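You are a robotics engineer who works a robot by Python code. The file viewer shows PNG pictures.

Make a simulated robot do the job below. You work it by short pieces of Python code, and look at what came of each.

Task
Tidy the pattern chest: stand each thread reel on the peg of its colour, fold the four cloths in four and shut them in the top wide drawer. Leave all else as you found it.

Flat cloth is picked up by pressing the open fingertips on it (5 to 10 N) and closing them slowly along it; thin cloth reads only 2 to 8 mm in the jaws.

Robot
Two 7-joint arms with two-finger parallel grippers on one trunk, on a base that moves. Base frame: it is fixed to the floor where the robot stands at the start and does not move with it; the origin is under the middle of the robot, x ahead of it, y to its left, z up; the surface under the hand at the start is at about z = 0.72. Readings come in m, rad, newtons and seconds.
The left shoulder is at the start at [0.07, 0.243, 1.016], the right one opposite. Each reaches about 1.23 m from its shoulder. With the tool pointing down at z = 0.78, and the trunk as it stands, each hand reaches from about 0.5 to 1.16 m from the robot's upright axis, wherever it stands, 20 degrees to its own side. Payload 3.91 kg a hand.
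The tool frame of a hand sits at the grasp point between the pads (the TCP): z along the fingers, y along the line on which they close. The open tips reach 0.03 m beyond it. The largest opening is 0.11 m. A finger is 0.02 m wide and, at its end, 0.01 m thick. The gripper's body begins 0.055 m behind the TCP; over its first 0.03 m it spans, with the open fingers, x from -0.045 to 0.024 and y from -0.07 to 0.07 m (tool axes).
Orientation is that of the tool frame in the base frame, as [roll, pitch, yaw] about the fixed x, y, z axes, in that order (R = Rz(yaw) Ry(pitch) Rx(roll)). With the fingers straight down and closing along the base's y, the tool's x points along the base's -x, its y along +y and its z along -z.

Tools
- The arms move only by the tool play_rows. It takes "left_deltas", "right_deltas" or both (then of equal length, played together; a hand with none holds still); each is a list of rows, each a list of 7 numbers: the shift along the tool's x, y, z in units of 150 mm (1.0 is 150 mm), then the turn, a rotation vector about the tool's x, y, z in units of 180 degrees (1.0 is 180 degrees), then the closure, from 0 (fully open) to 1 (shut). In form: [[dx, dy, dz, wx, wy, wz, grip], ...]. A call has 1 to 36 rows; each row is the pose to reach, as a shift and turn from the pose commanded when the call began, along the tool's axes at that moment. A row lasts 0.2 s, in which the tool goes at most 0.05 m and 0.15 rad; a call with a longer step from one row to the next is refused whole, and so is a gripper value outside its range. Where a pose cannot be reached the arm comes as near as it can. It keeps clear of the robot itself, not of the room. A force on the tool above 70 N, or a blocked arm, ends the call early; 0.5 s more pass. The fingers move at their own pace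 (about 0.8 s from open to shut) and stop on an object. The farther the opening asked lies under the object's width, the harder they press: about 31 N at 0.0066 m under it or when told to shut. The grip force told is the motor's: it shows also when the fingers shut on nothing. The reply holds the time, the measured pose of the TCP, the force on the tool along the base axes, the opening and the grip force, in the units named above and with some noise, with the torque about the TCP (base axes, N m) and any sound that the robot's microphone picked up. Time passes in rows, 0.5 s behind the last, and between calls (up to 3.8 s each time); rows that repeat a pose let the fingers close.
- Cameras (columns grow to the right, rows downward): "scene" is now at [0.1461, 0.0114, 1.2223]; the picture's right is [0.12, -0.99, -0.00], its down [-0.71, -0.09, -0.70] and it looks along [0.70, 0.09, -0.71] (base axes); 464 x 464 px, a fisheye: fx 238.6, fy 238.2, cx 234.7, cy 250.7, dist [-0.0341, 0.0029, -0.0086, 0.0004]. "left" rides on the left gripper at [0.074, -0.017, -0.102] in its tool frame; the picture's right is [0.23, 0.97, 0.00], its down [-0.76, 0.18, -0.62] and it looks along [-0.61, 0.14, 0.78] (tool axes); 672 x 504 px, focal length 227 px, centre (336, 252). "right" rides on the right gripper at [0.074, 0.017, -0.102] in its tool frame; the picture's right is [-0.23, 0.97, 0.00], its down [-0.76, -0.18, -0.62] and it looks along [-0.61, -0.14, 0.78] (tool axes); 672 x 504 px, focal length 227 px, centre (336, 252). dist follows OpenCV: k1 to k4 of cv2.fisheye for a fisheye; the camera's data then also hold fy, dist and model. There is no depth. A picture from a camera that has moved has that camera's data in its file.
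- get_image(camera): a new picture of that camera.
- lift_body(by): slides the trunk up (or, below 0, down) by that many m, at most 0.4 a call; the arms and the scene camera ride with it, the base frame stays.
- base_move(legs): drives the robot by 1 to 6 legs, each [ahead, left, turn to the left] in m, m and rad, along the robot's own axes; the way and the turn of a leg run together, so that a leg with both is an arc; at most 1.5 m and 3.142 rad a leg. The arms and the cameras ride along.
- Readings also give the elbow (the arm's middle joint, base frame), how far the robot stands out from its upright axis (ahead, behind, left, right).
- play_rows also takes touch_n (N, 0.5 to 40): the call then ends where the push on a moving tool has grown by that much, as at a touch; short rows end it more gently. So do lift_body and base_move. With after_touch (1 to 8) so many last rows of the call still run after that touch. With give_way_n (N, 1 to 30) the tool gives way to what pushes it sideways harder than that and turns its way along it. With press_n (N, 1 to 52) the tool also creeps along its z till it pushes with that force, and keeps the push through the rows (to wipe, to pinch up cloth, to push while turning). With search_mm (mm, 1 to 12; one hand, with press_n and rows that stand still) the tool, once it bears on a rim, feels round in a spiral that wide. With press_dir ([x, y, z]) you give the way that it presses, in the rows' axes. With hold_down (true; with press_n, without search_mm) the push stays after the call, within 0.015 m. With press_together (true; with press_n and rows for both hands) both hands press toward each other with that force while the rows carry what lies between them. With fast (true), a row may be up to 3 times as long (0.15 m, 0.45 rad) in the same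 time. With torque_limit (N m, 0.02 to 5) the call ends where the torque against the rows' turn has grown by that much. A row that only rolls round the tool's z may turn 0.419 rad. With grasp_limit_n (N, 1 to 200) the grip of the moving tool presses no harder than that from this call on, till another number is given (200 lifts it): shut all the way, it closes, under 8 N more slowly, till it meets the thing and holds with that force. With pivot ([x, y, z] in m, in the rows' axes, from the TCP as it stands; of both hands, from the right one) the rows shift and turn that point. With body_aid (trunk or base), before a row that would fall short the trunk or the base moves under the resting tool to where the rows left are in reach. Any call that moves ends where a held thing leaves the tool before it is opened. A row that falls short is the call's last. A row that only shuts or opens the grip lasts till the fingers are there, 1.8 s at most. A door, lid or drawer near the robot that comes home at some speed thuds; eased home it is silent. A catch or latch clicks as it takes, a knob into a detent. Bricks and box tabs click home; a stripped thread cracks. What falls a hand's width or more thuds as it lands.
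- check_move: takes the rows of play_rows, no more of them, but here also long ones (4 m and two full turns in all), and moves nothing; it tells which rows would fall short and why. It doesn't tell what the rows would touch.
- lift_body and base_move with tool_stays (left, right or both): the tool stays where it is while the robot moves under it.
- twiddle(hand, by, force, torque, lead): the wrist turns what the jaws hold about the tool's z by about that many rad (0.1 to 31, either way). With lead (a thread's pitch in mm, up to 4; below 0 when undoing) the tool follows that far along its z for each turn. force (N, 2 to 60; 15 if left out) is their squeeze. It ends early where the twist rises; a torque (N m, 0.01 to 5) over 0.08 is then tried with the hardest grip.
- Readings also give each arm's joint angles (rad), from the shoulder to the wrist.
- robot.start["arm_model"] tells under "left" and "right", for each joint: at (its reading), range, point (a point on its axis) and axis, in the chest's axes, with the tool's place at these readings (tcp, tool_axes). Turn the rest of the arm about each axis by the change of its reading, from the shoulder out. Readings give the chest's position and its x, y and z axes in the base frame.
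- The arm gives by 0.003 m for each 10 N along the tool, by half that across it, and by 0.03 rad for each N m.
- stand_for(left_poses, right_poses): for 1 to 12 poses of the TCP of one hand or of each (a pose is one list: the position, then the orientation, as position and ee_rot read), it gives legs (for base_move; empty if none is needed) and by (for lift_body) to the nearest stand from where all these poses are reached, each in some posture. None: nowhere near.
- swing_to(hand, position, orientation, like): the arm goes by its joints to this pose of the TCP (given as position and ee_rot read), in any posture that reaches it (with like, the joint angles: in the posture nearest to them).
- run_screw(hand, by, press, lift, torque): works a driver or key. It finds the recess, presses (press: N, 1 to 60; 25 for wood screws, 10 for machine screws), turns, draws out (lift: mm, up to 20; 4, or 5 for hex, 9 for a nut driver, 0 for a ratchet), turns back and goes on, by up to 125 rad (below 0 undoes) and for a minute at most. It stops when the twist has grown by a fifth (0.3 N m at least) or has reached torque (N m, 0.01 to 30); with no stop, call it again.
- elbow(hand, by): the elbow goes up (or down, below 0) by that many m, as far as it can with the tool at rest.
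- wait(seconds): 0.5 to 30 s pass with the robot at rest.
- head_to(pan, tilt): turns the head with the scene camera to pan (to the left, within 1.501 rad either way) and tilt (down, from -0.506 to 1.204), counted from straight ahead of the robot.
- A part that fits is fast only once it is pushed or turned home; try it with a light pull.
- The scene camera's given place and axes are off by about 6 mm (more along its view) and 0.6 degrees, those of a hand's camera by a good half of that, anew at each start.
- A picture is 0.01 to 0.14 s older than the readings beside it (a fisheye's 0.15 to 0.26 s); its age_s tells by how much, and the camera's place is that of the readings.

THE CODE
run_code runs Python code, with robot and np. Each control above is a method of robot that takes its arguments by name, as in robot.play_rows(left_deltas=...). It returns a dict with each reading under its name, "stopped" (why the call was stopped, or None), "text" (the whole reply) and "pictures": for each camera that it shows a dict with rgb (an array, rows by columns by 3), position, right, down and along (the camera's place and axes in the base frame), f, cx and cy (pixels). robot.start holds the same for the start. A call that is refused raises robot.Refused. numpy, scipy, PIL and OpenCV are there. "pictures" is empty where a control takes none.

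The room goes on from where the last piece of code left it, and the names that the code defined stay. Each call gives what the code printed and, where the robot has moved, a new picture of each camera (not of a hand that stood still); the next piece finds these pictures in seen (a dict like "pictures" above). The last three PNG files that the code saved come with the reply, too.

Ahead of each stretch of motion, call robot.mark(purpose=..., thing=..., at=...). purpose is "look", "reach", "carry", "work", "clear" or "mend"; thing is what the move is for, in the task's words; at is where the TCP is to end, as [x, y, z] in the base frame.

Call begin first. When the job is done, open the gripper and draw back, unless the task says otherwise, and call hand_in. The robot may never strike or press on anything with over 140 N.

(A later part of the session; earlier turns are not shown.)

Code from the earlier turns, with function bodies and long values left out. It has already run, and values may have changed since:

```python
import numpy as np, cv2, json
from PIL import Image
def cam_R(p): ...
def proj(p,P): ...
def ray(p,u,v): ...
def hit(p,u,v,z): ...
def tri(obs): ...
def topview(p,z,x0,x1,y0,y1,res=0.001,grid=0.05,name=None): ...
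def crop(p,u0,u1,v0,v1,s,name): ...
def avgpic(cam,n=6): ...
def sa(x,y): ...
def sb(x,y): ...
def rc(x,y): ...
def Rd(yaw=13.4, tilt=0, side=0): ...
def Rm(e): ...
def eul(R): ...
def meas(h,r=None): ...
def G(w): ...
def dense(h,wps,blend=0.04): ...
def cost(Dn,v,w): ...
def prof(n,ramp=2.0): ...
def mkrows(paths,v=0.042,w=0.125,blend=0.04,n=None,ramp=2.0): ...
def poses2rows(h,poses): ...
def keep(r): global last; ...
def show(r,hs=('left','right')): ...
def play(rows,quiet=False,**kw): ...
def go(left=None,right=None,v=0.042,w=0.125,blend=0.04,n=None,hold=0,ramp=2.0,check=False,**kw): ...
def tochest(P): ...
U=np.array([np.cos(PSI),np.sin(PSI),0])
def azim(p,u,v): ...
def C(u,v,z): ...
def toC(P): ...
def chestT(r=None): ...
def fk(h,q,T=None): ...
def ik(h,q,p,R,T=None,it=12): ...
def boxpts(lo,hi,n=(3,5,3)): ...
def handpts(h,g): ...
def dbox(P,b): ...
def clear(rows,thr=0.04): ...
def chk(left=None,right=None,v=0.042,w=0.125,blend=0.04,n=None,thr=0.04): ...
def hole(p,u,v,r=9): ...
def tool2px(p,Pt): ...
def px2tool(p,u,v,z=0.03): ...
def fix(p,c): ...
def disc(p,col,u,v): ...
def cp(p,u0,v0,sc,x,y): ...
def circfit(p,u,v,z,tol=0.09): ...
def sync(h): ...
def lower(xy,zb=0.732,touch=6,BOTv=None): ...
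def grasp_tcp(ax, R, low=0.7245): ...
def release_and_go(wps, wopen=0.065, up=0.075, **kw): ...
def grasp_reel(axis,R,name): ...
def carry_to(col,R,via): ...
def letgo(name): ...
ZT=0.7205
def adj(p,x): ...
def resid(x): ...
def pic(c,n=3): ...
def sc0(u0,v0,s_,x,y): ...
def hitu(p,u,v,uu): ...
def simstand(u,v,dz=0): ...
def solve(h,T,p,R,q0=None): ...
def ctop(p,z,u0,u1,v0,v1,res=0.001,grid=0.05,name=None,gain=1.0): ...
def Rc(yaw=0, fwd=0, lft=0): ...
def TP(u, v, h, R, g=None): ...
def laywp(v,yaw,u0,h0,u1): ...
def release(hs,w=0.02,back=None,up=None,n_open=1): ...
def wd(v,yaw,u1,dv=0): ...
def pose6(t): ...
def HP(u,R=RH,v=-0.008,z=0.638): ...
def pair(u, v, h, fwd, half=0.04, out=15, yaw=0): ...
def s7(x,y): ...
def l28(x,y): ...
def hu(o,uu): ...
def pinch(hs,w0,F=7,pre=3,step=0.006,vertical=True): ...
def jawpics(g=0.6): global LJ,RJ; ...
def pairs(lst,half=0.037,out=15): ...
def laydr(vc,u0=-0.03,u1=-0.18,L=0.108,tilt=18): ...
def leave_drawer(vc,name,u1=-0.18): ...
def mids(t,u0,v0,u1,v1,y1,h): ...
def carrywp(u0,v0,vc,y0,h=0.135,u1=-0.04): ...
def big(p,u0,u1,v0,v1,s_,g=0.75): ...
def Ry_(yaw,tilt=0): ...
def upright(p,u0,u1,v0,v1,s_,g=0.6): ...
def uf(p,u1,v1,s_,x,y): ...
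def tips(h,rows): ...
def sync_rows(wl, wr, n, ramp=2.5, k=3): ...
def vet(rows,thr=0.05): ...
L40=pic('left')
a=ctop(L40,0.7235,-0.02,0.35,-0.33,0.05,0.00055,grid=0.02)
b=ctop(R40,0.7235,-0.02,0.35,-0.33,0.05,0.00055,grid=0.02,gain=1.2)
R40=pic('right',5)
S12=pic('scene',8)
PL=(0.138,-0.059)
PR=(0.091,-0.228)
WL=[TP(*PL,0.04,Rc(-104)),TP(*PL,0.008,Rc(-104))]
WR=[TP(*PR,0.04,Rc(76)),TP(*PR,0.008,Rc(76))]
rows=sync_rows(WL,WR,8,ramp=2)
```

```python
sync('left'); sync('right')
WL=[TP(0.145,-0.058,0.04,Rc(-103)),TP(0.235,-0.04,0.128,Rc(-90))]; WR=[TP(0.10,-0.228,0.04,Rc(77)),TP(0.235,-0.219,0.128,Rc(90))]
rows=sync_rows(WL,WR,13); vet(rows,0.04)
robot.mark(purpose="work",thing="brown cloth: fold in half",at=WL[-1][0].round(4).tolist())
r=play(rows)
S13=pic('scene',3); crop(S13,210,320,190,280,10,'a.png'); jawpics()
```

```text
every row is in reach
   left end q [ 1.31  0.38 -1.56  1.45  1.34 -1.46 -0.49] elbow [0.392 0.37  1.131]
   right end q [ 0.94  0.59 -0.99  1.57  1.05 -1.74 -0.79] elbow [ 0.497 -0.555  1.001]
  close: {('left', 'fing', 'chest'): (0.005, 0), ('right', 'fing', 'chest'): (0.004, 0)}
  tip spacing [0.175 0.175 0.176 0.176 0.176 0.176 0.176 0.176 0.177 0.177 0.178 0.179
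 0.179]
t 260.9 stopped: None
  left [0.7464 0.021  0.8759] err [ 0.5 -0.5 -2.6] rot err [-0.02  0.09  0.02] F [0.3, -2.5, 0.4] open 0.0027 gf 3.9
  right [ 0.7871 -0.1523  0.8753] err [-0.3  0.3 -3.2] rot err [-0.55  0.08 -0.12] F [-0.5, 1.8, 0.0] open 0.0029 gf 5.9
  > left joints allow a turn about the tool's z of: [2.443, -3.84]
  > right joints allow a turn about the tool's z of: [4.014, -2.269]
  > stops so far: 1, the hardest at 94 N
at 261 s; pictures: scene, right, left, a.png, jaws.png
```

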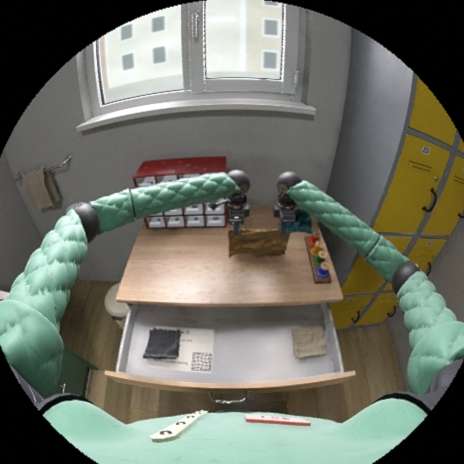

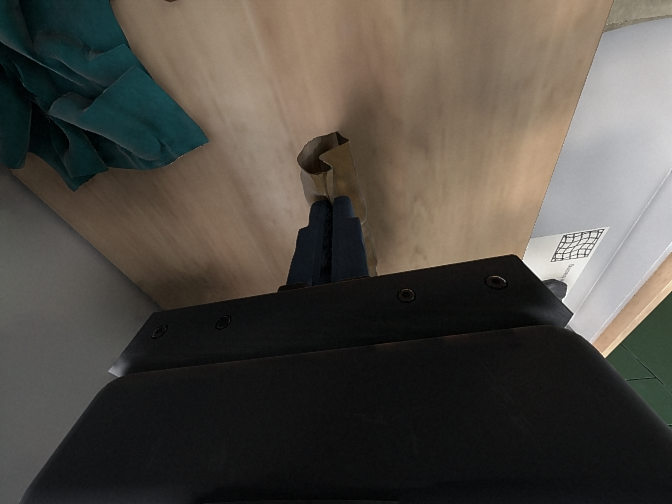

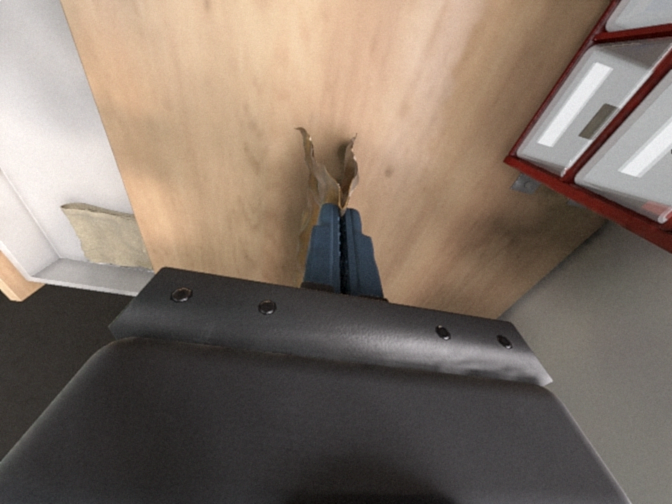

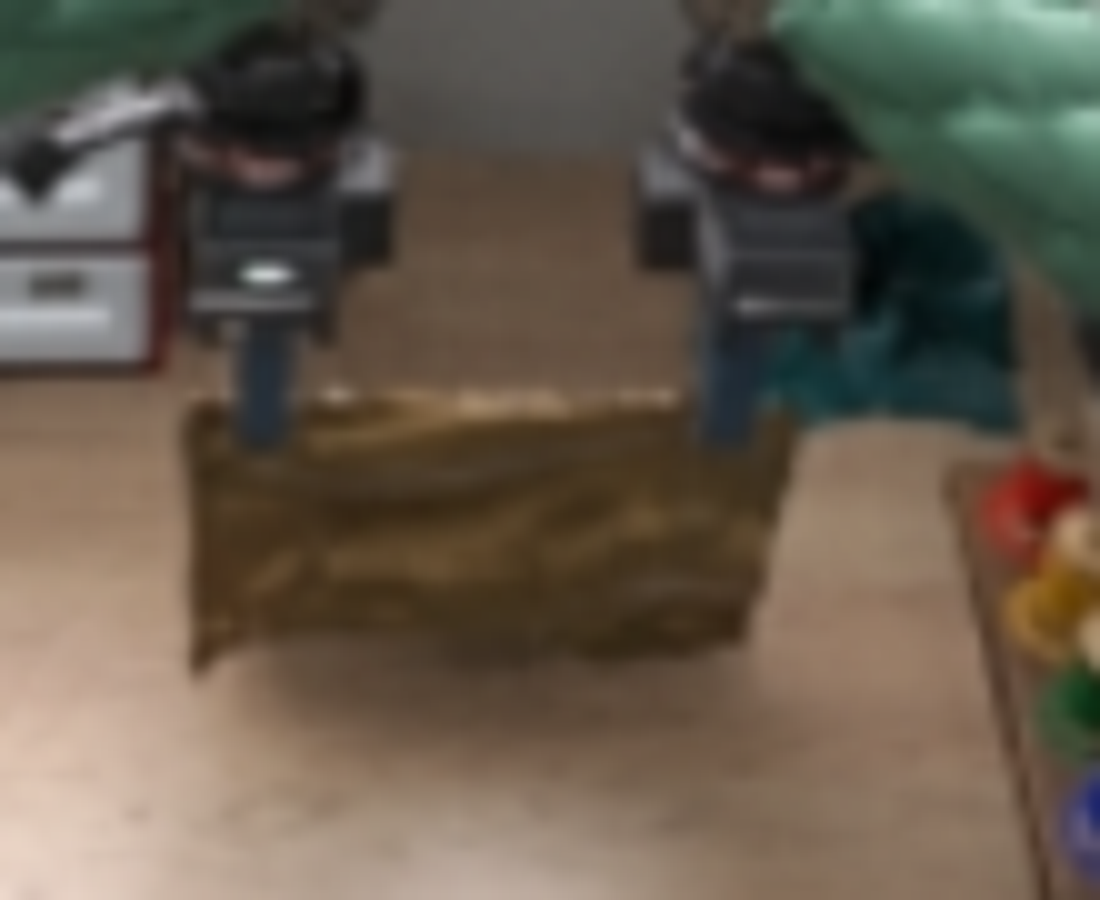

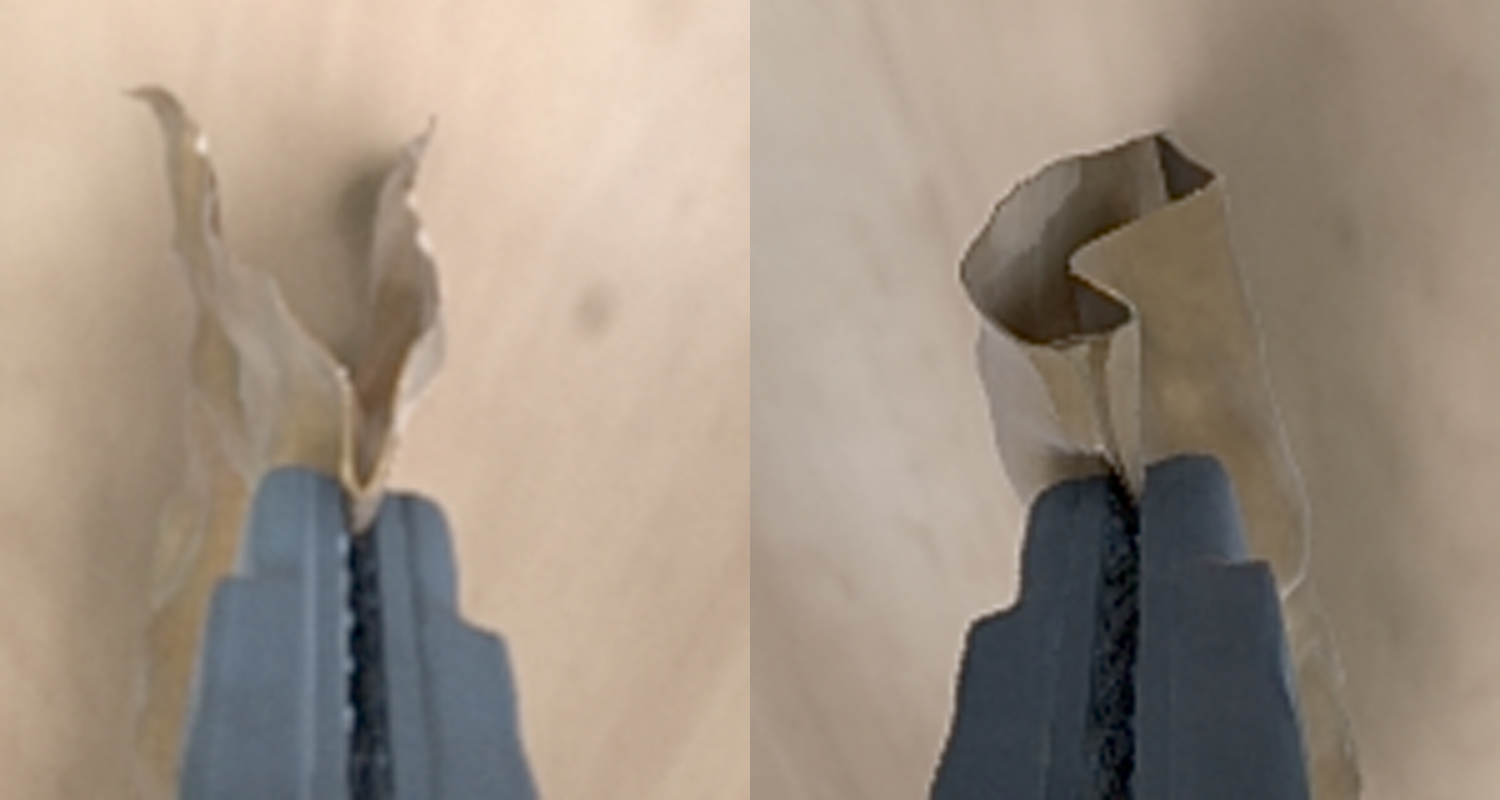

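```python
sync('left'); sync('right')
def laywp2(v,yaw,u0,u1,L=0.108):
    return [TP(u0-0.02,v,L-0.004,Rc(yaw,3)),TP(u0-0.075,v,L*0.62,Rc(yaw,16)),TP(u1+0.04,v,0.024,Rc(yaw,34)),TP(u1,v,0.014,Rc(yaw,40))]
WL=laywp2(-0.0405,-90,0.235,0.065); WR=laywp2(-0.2185,90,0.235,0.065)
rows=sync_rows(WL,WR,16); vet(rows,0.04)
r=play(rows); jawpics()
```

```text
every row is in reach
   left end q [ 1.11  0.49 -1.81  1.99  0.29 -1.42  0.18] elbow [0.321 0.416 1.036]
   right end q [ 0.5   0.85 -1.09  2.12  0.17 -1.27 -0.37] elbow [ 0.339 -0.703  0.931]
  close: {('left', 'fing', 'chest'): (0.006, 15), ('right', 'fing', 'chest'): (0.006, 15)}
  tip spacing [0.178 0.178 0.178 0.178 0.178 0.178 0.178 0.178 0.178 0.178 0.178 0.178
 0.178 0.178 0.178 0.178]
t 264.7 stopped: None
  left [ 0.5607 -0.0219  0.7576] err [-1.2  0.9  0.1] rot err [ 0.12  0.24 -0.38] F [0.8, -1.3, 0.7] open 0.0026 gf 3.7
  right [ 0.6033 -0.1951  0.7565] err [ 0.2  0.9 -1. ] rot err [0.06 0.22 0.11] F [-0.6, 1.4, 0.0] open 0.0029 gf 6.1
  > left joints allow a turn about the tool's z of: [3.84, -4.189]
  > right joints allow a turn about the tool's z of: [3.491, -3.665]
  > stops so far: 1, the hardest at 94 N
at 265 s; pictures: scene, right, left, jaws.png
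```

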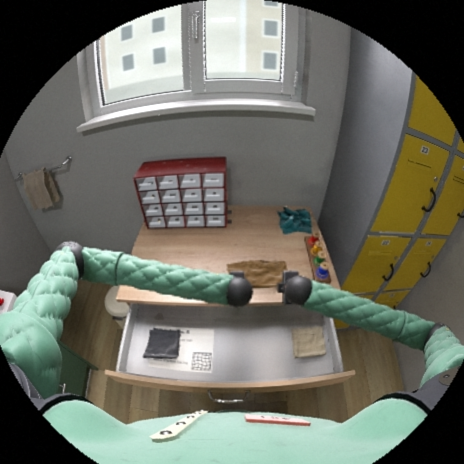

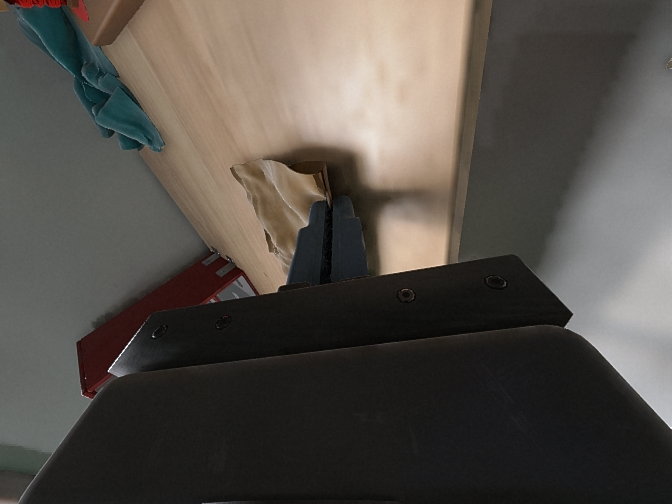

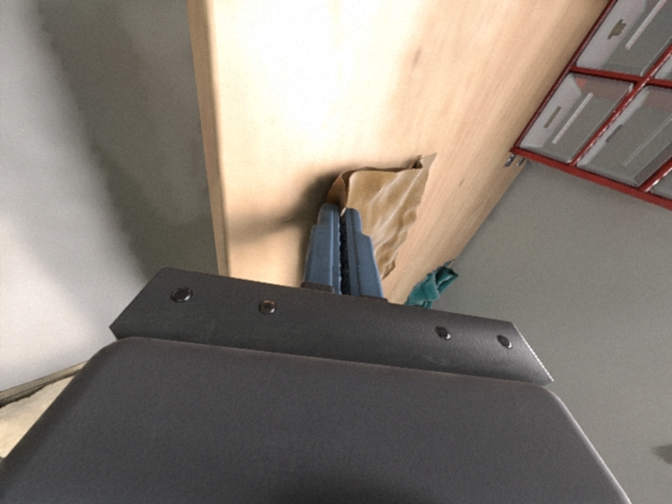

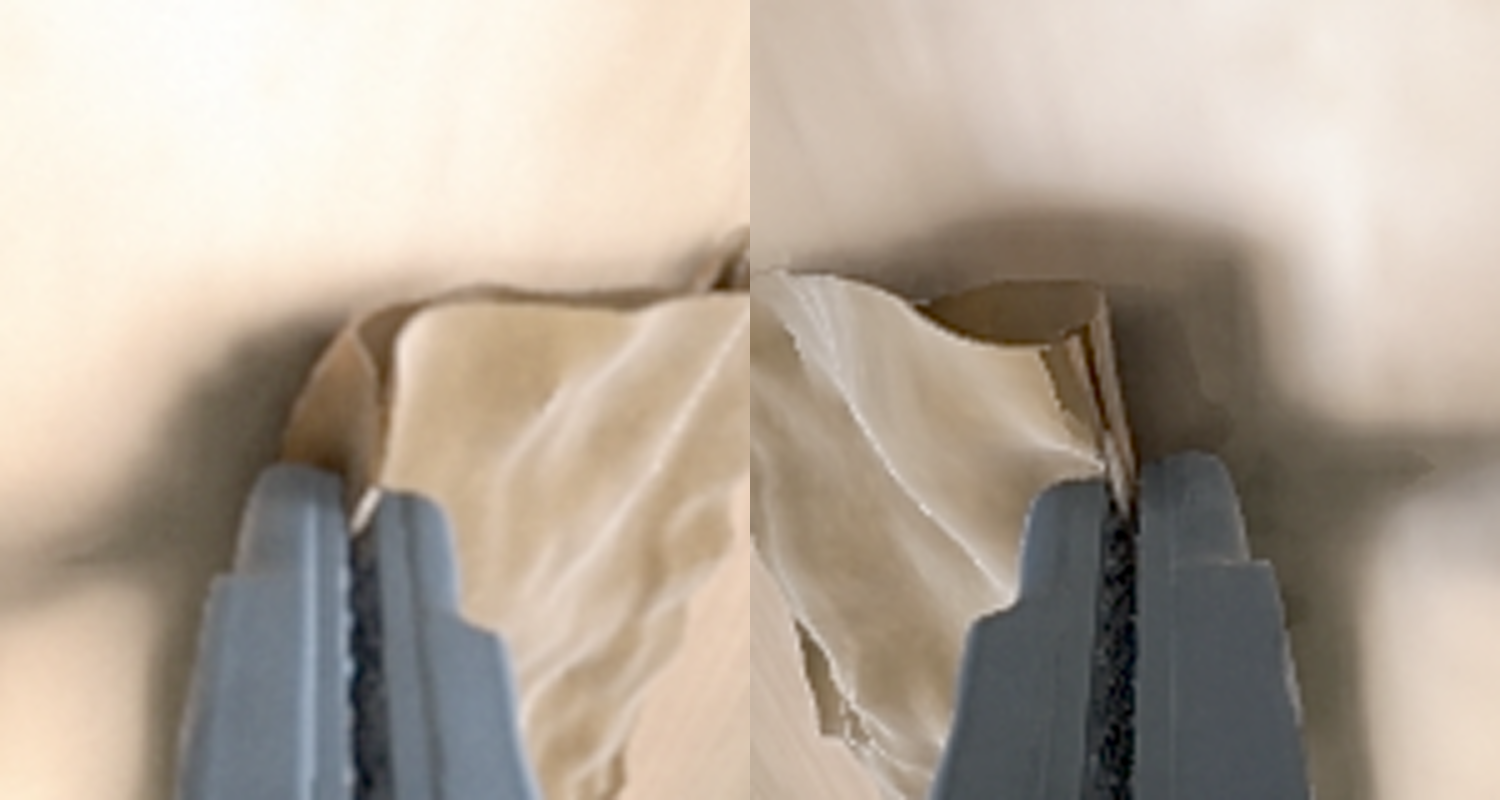

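```python
def to_fold2(vl,vr,u1,uc,vc2,name):
    robot.mark(purpose="clear",thing=name,at=TP(u1-0.035,vl,0.03,Rc(-90,40))[0].round(4).tolist())
    release(['left','right'],0.018)
    Pq=pair(uc,vc2,0.06,0,0.045,15,-90); Pm=pair(uc-0.02,vc2,0.10,8,0.08,10,-40)
    WL=[TP(u1-0.035,vl,0.03,Rc(-90,40),G(0.018)),TP(u1-0.02,vl,0.08,Rc(-95,25),G(0.03)),Pm['left']+(G(0.045),),Pq['left']+(G(0.05),)]
    WR=[TP(u1-0.035,vr,0.03,Rc(90,40),G(0.018)),TP(u1-0.035,vr,0.08,Rc(85,28),G(0.03)),Pm['right']+(G(0.045),),Pq['right']+(G(0.05),)]
    rows=sync_rows(WL,WR,21)
    t=robot.check_move(**{h+'_deltas':q.tolist() for h,q in rows.items()})['text']; print(t); clear(rows,0.04)
    assert 'every row' in t
    return rows,Pq
rows,Pq=to_fold2(-0.0405,-0.2185,0.065,0.11,-0.13,'brown cloth')
```

```text
every row is in reach
   left end q [ 1.31  0.22 -1.71  1.34  1.61 -1.44 -2.02] elbow [0.427 0.294 1.12 ]
   right end q [ 0.43  0.46 -0.72  2.02  0.47 -1.81  0.84] elbow [ 0.331 -0.537  0.822]
  close: {('left', 'fing', 'chest'): (0.002, 0), ('right', 'fing', 'chest'): (0.001, 0)}
at 266 s; pictures: scene, right, left
```

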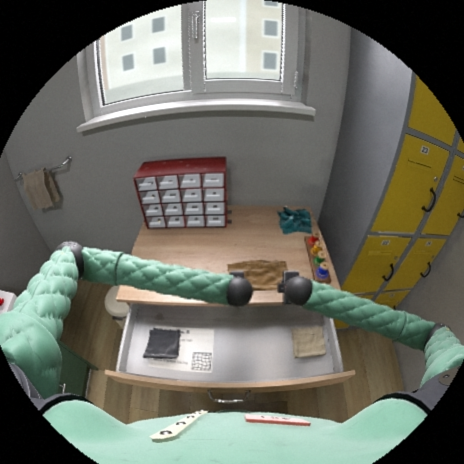

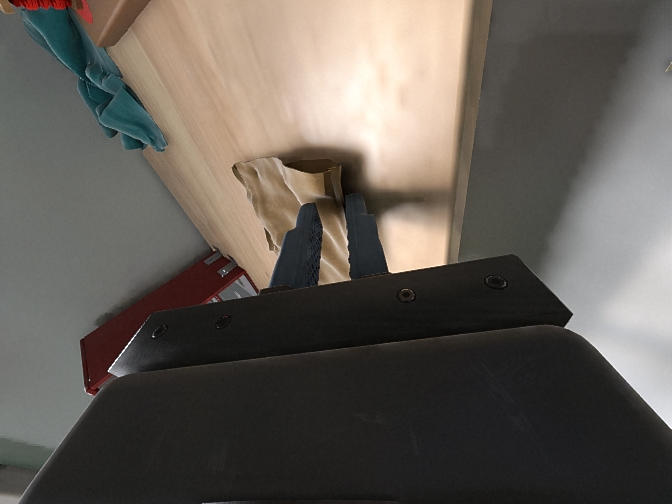

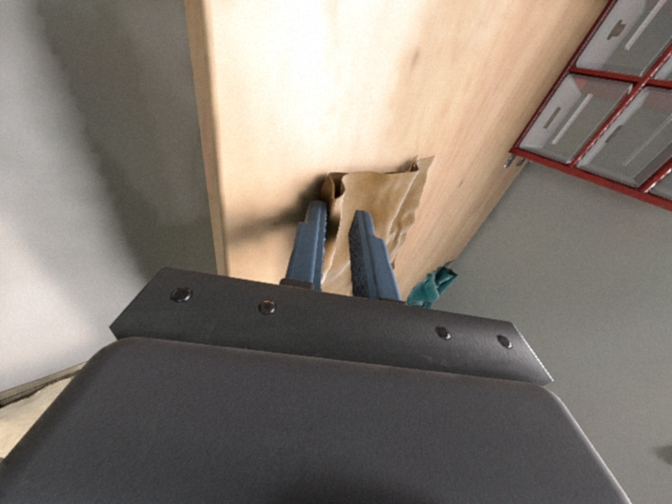

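```python
robot.mark(purpose="reach",thing="brown cloth, for the second fold",at=Pq['left'][0].round(4).tolist())
r=play(rows)
L41=pic('left'); R41=pic('right')
a=ctop(L41,0.7245,0.0,0.23,-0.30,0.04,0.0005,grid=0.02); b=ctop(R41,0.7245,0.0,0.23,-0.30,0.04,0.0005,grid=0.02,gain=1.2)
Image.fromarray(np.hstack([a,b])).save('a.png')
Image.fromarray(np.vstack([big(L41,110,560,70,290,3,0.7),big(R41,120,570,70,290,3,0.6)])).save('b.png')
```

```text
t 270.2 stopped: None
  left [ 0.6966 -0.0817  0.8094] err [ 0.1  1.  -0.1] rot err [ 0.16  0.17 -0.05] F [-0.1, -0.3, 0.5] open 0.0506 gf 0.0
  right [ 0.5935 -0.1075  0.8097] err [-0.3 -0.3  0.2] rot err [ 0.24 -0.13 -0.36] F [-0.4, 0.1, -0.5] open 0.0499 gf 0.1
  > left joints allow a turn about the tool's z of: [0.873, -5.061]
  > right joints allow a turn about the tool's z of: [2.269, -4.887]
  > stops so far: 1, the hardest at 94 N
at 270 s; pictures: scene, right, left, a.png, b.png
```

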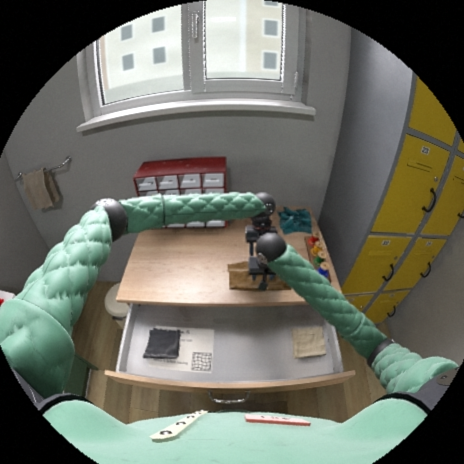

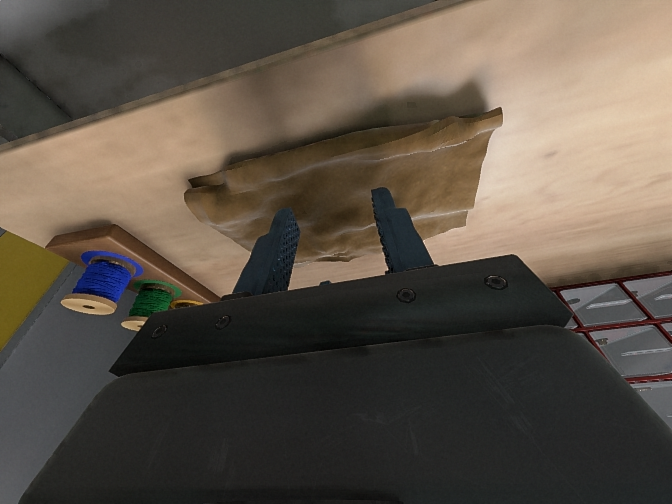

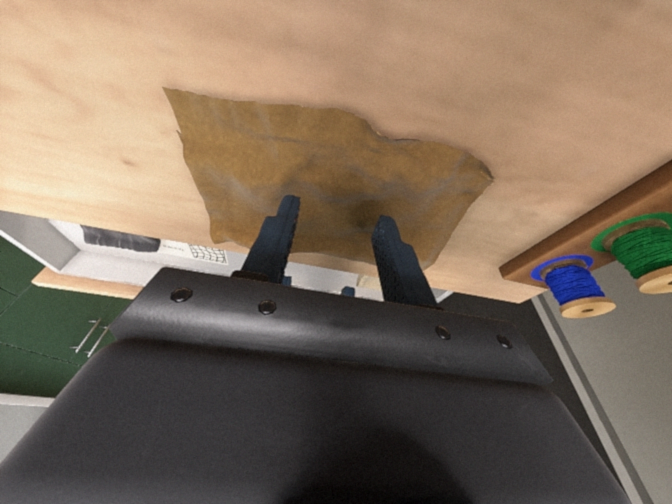

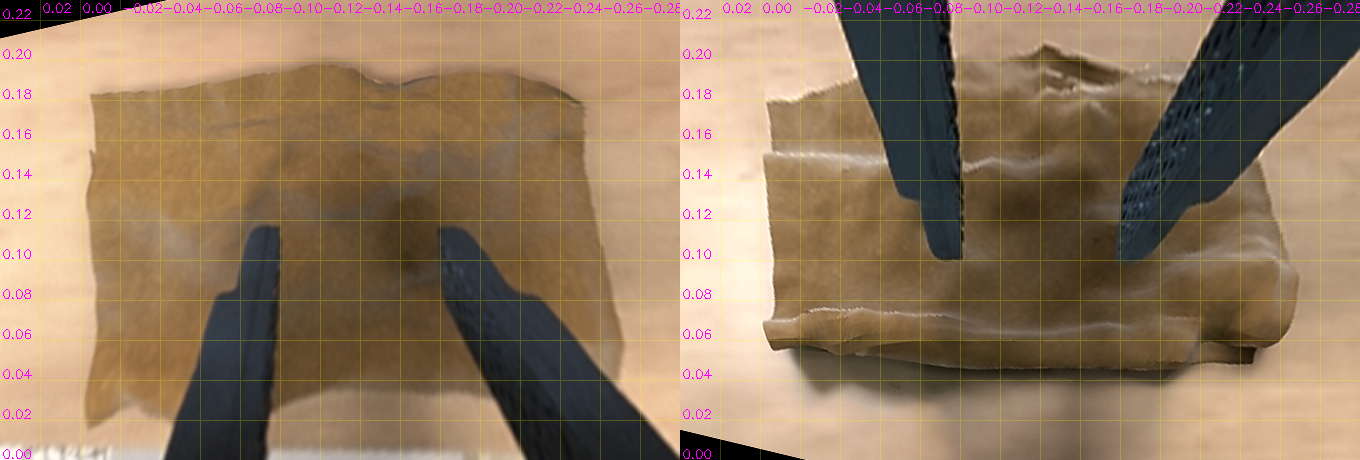

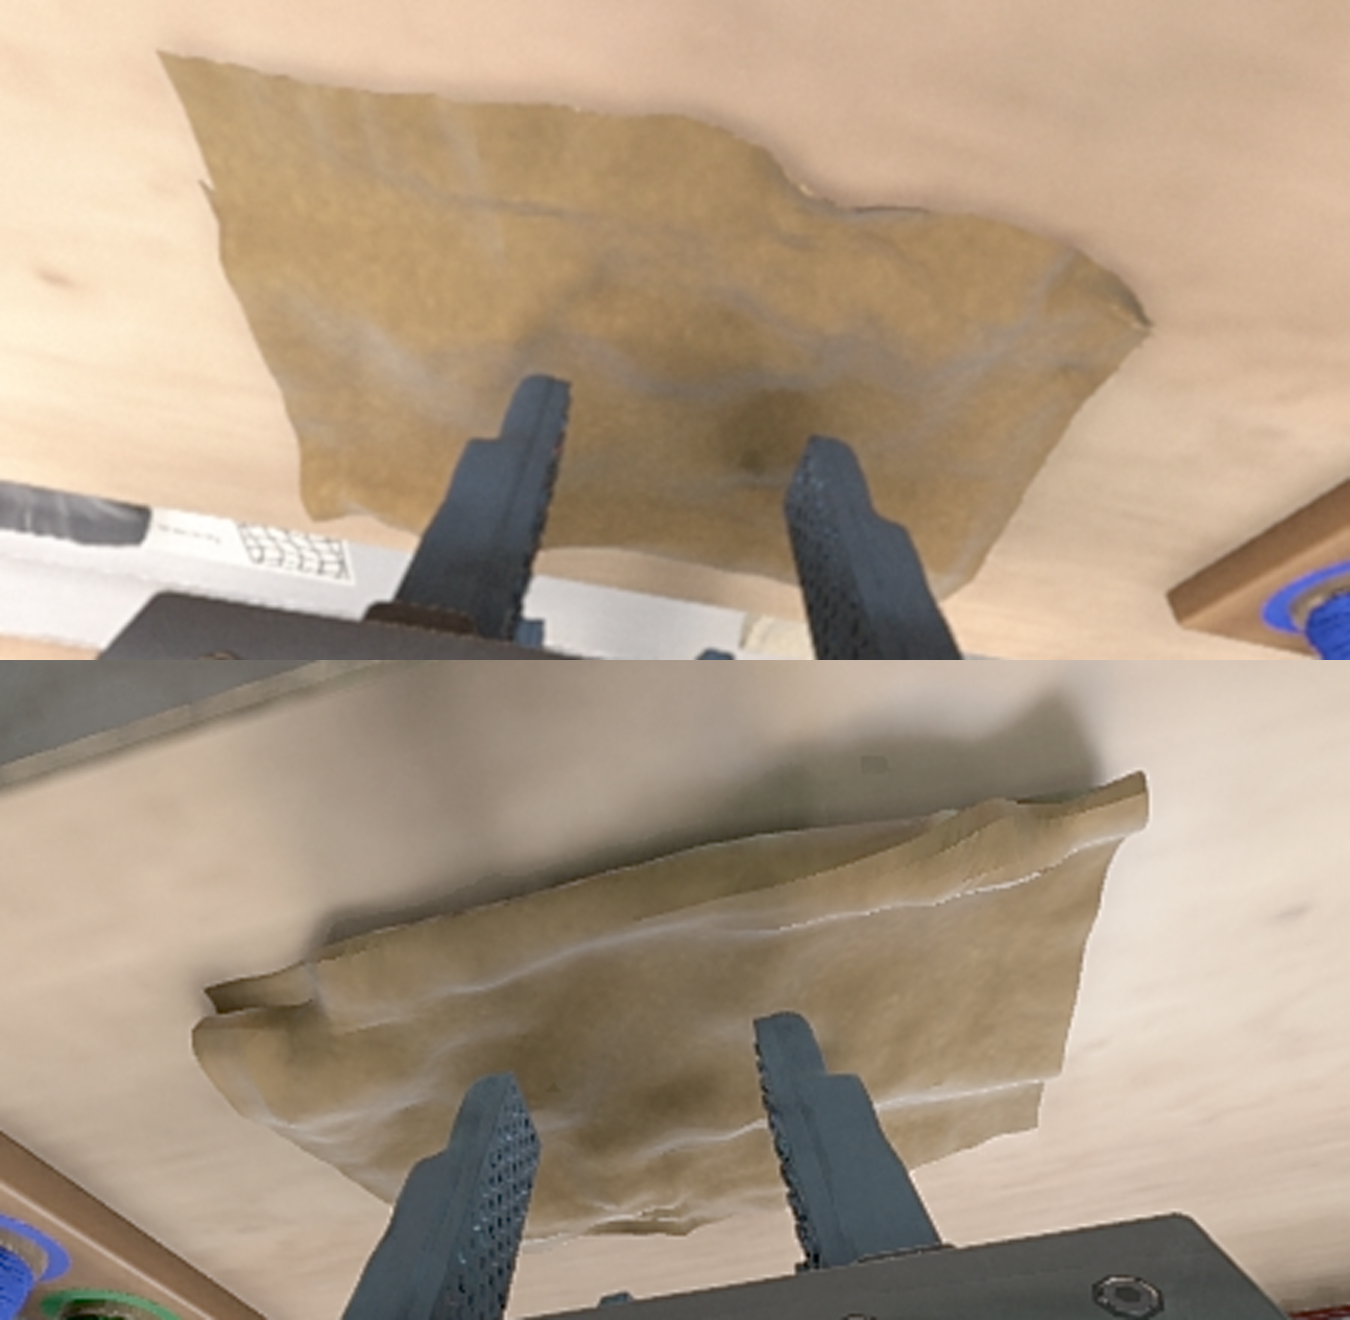

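```python
sync('left'); sync('right')
HF=0.039
P=pair(0.117,-0.129,0.010,0,HF,15,-90)
go(left=[P['left']],right=[P['right']],v=0.014,quiet=True)
robot.mark(purpose="work",thing="brown cloth: pinch up both layers",at=P['left'][0].round(4).tolist())
r=pinch(['left','right'],0.05,F=8)
jawpics()
a=ctop(LJ,0.7245,0.0,0.23,-0.30,0.04,0.0005,grid=0.02); b=ctop(RJ,0.7245,0.0,0.23,-0.30,0.04,0.0005,grid=0.02,gain=1.2)
Image.fromarray(np.hstack([a,b])).save('a.png')
```

```text
t 280.2 stopped: None
  left [ 0.6984 -0.082   0.7526] err [0. 0. 0.] rot err [ 0.24 -0.17  0.07] F [-2.8, 0.2, 11.3] open 0.0035 gf 3.8
  right [ 0.6066 -0.1041  0.7535] err [0. 0. 0.] rot err [ 0.01 -0.13 -0.02] F [1.6, -0.5, 5.6] open 0.0086 gf 30.6
  > left joints allow a turn about the tool's z of: [0.873, -5.061]
  > right joints allow a turn about the tool's z of: [2.269, -4.887]
  > stops so far: 1, the hardest at 94 N
at 280 s; pictures: scene, right, left, jaws.png, a.png
```

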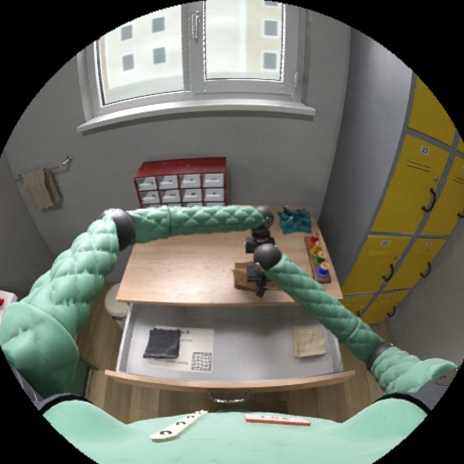

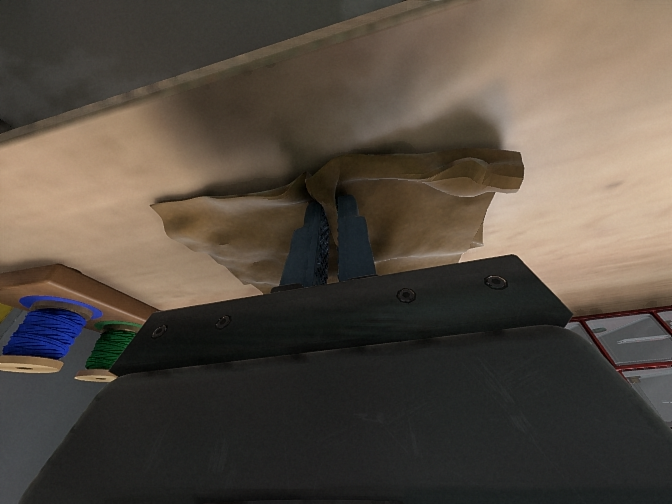

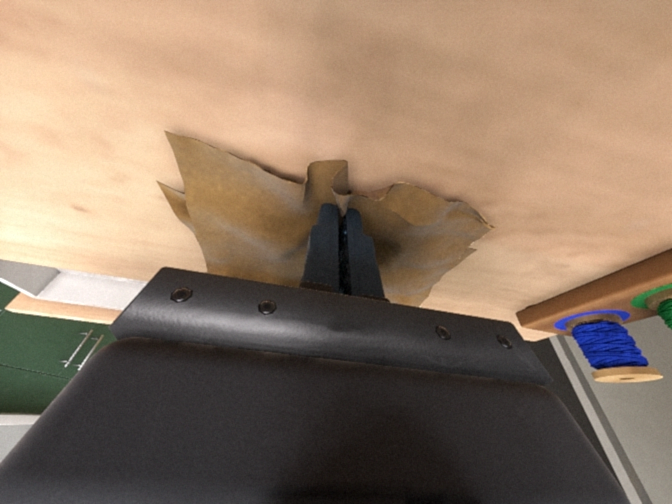

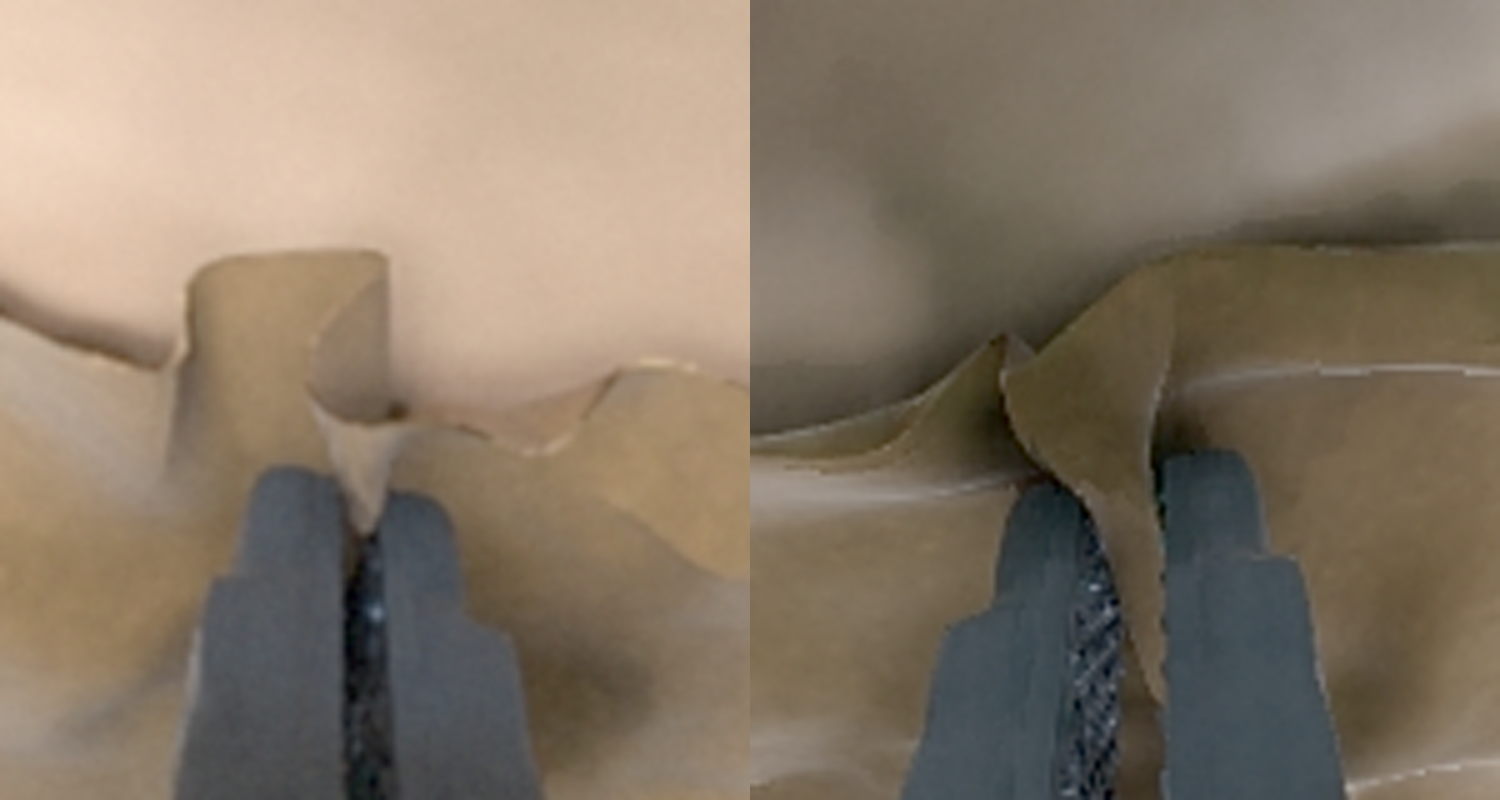

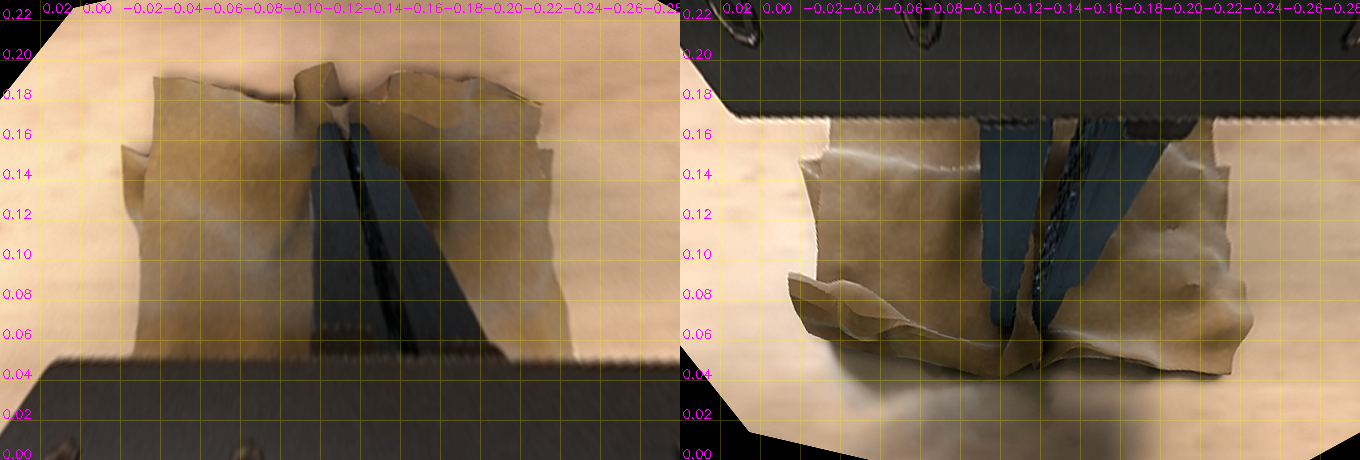

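```python
def unpinch(hs,w1=0.05,F=5):
    ws=[0.012,0.022,0.032,0.042,w1] if w1>0.04 else [0.012,0.02,w1]
    rows={h:np.array([np.r_[np.zeros(6),G(w)] for w in ws+[w1]]) for h in hs}
    return play(rows)
robot.mark(purpose="mend",thing="brown cloth: set the upper layer's edge on the lower one's",at=(meas('left')[0]-0.02*U+[0,0,0.035]).round(4).tolist())
sync('right'); r=unpinch(['right'])
sync('left'); sync('right')
pl,Rl=meas('left'); pr,Rr=meas('right')
WL=[(pl+[0,0,0.012],Rl),(pl-0.02*U+[0,0,0.035],Rl)]; WR=[(pr+[0,0,0.03]-0.005*U,Rr),(pr-0.045*U+[0,0,0.06],Rr)]
rows=sync_rows(WL,WR,7,ramp=2); vet(rows,0.03)
r=play(rows)
L42=pic('left'); R42=pic('right')
a=ctop(L42,0.7235,0.0,0.23,-0.30,0.04,0.0005,grid=0.02); b=ctop(R42,0.7235,0.0,0.23,-0.30,0.04,0.0005,grid=0.02,gain=1.2)
Image.fromarray(np.hstack([a,b])).save('a.png')
Image.fromarray(np.vstack([big(L42,110,560,70,290,3,0.7),big(R42,120,570,90,300,3,0.6)])).save('b.png')
```

```text
t 287.8 stopped: None
  right [ 0.6066 -0.104   0.7538] err [0.  0.1 0.3] rot err [0.19 0.16 0.06] F [0.3, -0.3, 1.1] open 0.0499 gf 0.0
  > right joints allow a turn about the tool's z of: [2.269, -4.887]
  > stops so far: 1, the hardest at 94 N
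every row is in reach
   left end q [ 1.28  0.23 -1.71  1.37  1.57 -1.42 -2.  ] elbow [0.421 0.298 1.104]
   right end q [ 0.4   0.49 -0.73  2.09  0.47 -1.83  0.88] elbow [ 0.318 -0.551  0.82 ]
  close: {('left', 'fing', 'chest'): (0.001, 0), ('right', 'fing', 'chest'): (0.006, 0)}
  tip spacing [0.079 0.082 0.087 0.093 0.1   0.105 0.107]
t 289.5 stopped: None
  left [ 0.6781 -0.0865  0.7849] err [-0.9  0.1 -2.7] rot err [-0.39 -0.09 -0.01] F [-0.3, -0.3, 0.6] open 0.0026 gf 31.1
  right [ 0.5626 -0.1134  0.8105] err [-0.2  1.  -3.3] rot err [-0.39 -0.09  0.01] F [-0.4, -0.2, -0.9] open 0.0501 gf 0.0
  > left joints allow a turn about the tool's z of: [0.873, -4.887]
  > right joints allow a turn about the tool's z of: [2.269, -4.887]
  > stops so far: 1, the hardest at 94 N
at 290 s; pictures: scene, right, left, a.png, b.png
```

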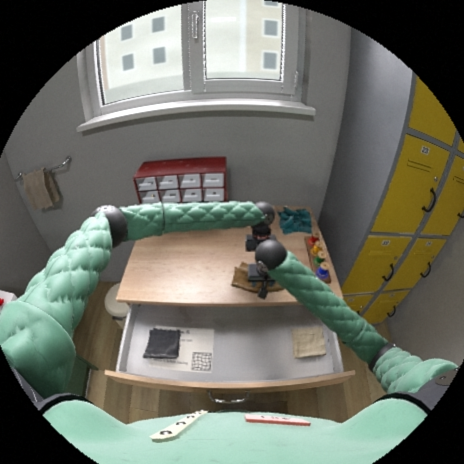

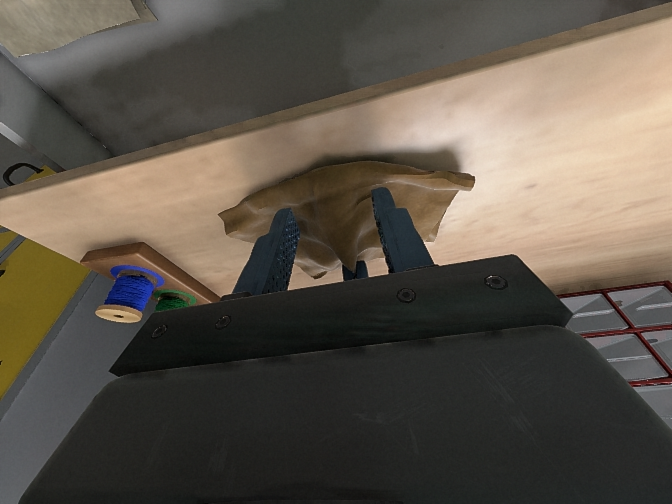

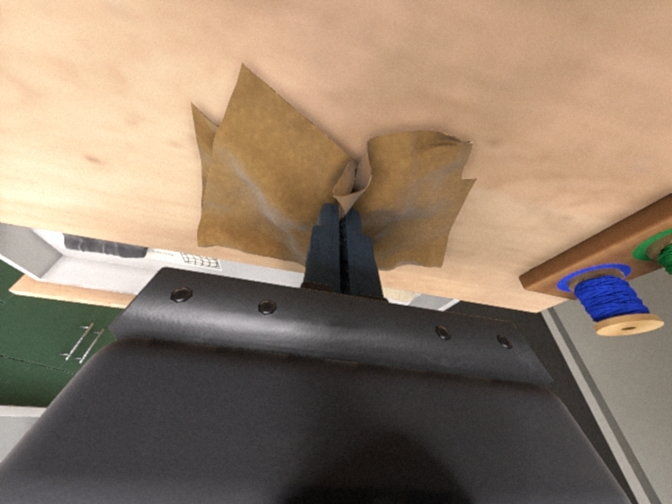

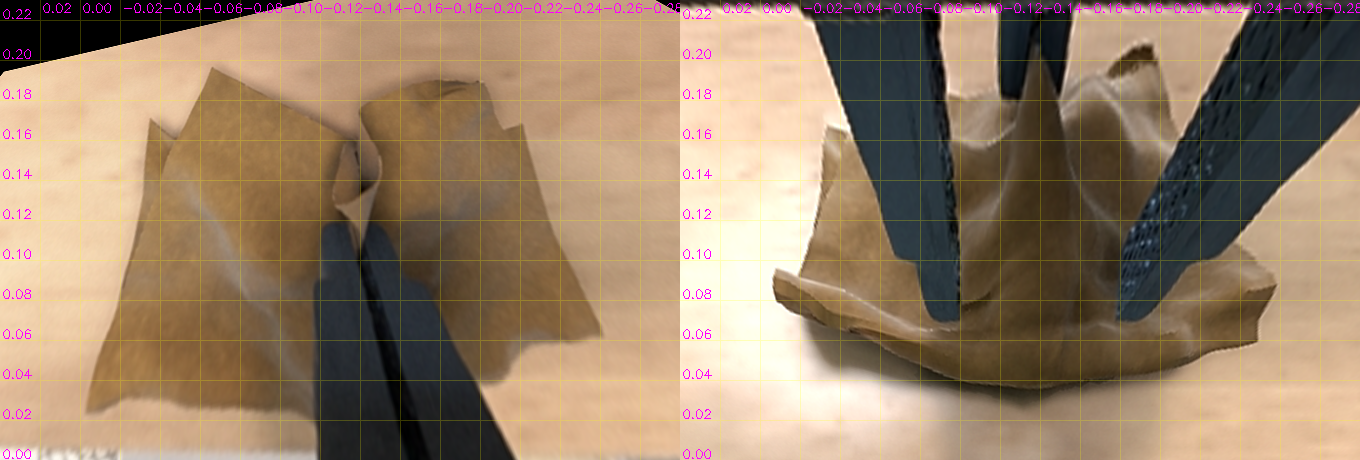

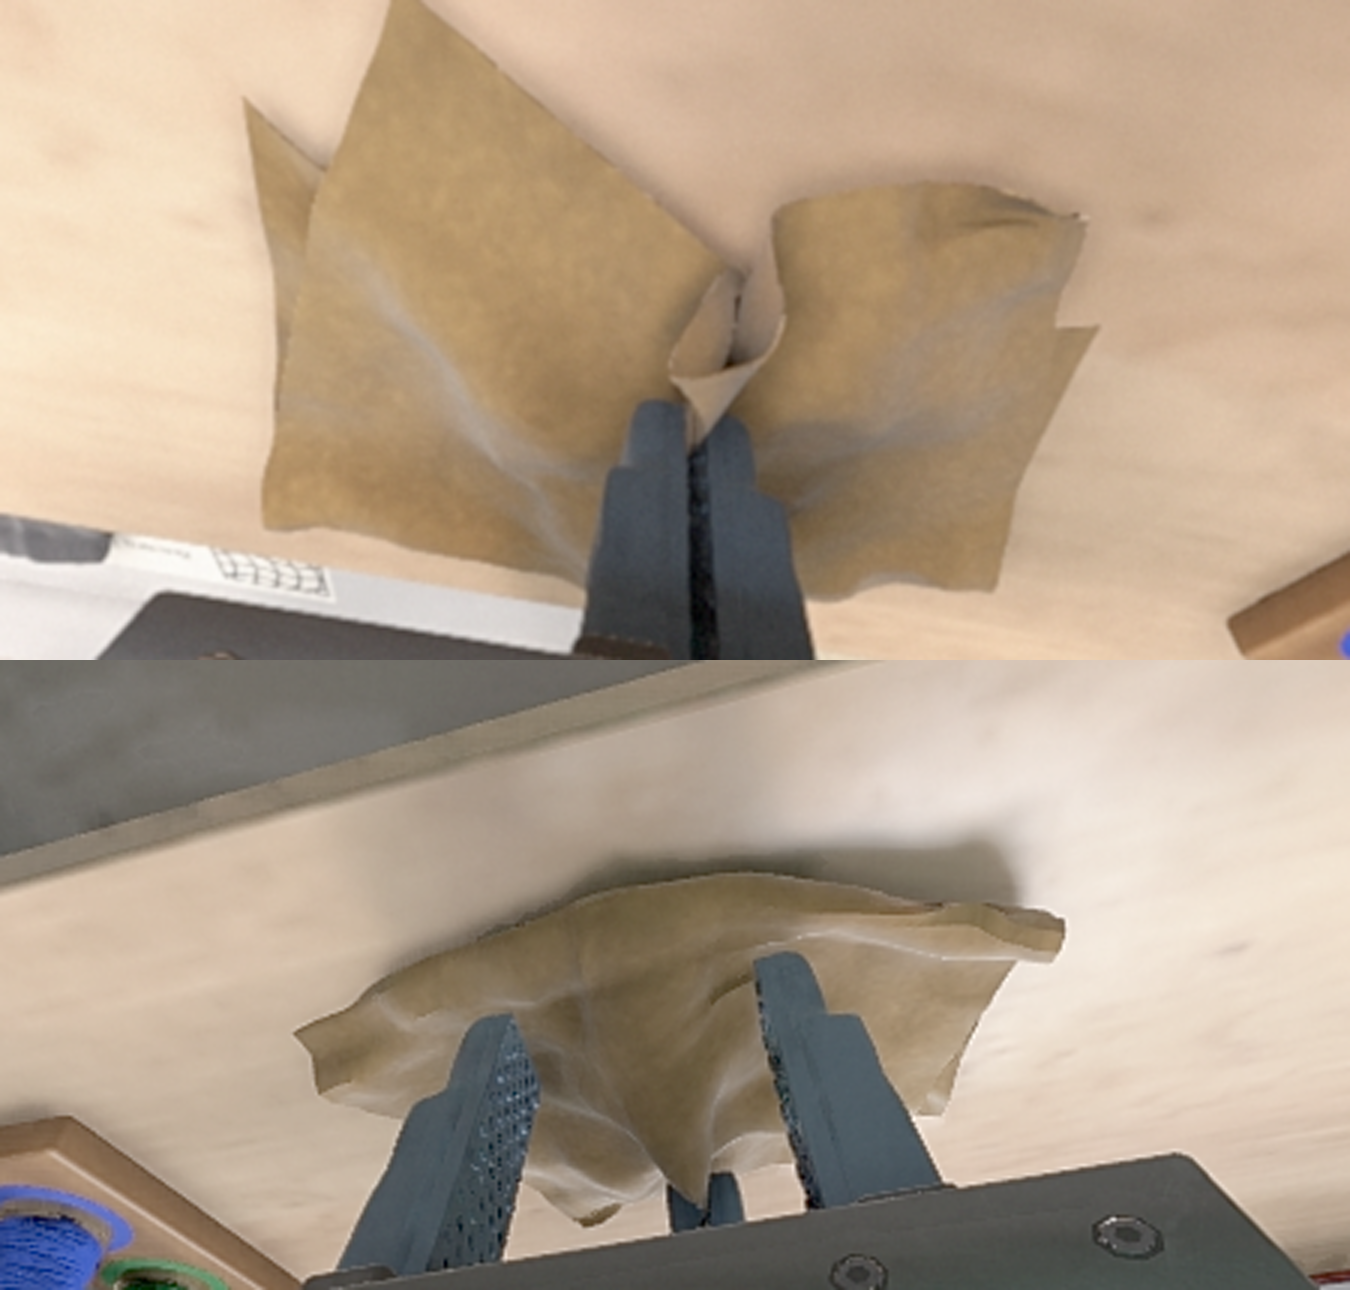

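```python
for nm,(x,y) in dict(lc=(195,678),l2=(270,640),mid=(420,632),m2=(600,657),rc=(745,642),tipL=(262,445),tipR=(728,445),topL=(195,405),top=(480,395)).items():
    o=cp(S13,210,190,10,x,y); print(nm,[ (toC(hitu(*o,uu))-[0,0,ZT]).round(3).tolist() for uu in (0.20,0.215,0.23)])
Image.fromarray(big(L40,170,460,80,300,4,0.7)).save('a.png')
```

```text
lc [[0.2, -0.011, 0.021], [0.215, -0.011, 0.005], [0.23, -0.011, -0.012]]
l2 [[0.2, -0.042, 0.044], [0.215, -0.042, 0.028], [0.23, -0.042, 0.011]]
mid [[0.2, -0.101, 0.048], [0.215, -0.103, 0.032], [0.23, -0.105, 0.016]]
m2 [[0.2, -0.176, 0.032], [0.215, -0.179, 0.016], [0.23, -0.182, -0.001]]
rc [[0.2, -0.235, 0.04], [0.215, -0.24, 0.024], [0.23, -0.244, 0.008]]
tipL [[0.2, -0.038, 0.149], [0.215, -0.039, 0.135], [0.23, -0.039, 0.122]]
tipR [[0.2, -0.212, 0.149], [0.215, -0.216, 0.135], [0.23, -0.221, 0.121]]
topL [[0.2, -0.014, 0.169], [0.215, -0.014, 0.156], [0.23, -0.013, 0.142]]
top [[0.2, -0.117, 0.173], [0.215, -0.119, 0.16], [0.23, -0.121, 0.147]]
at 290 s; pictures: a.png
```

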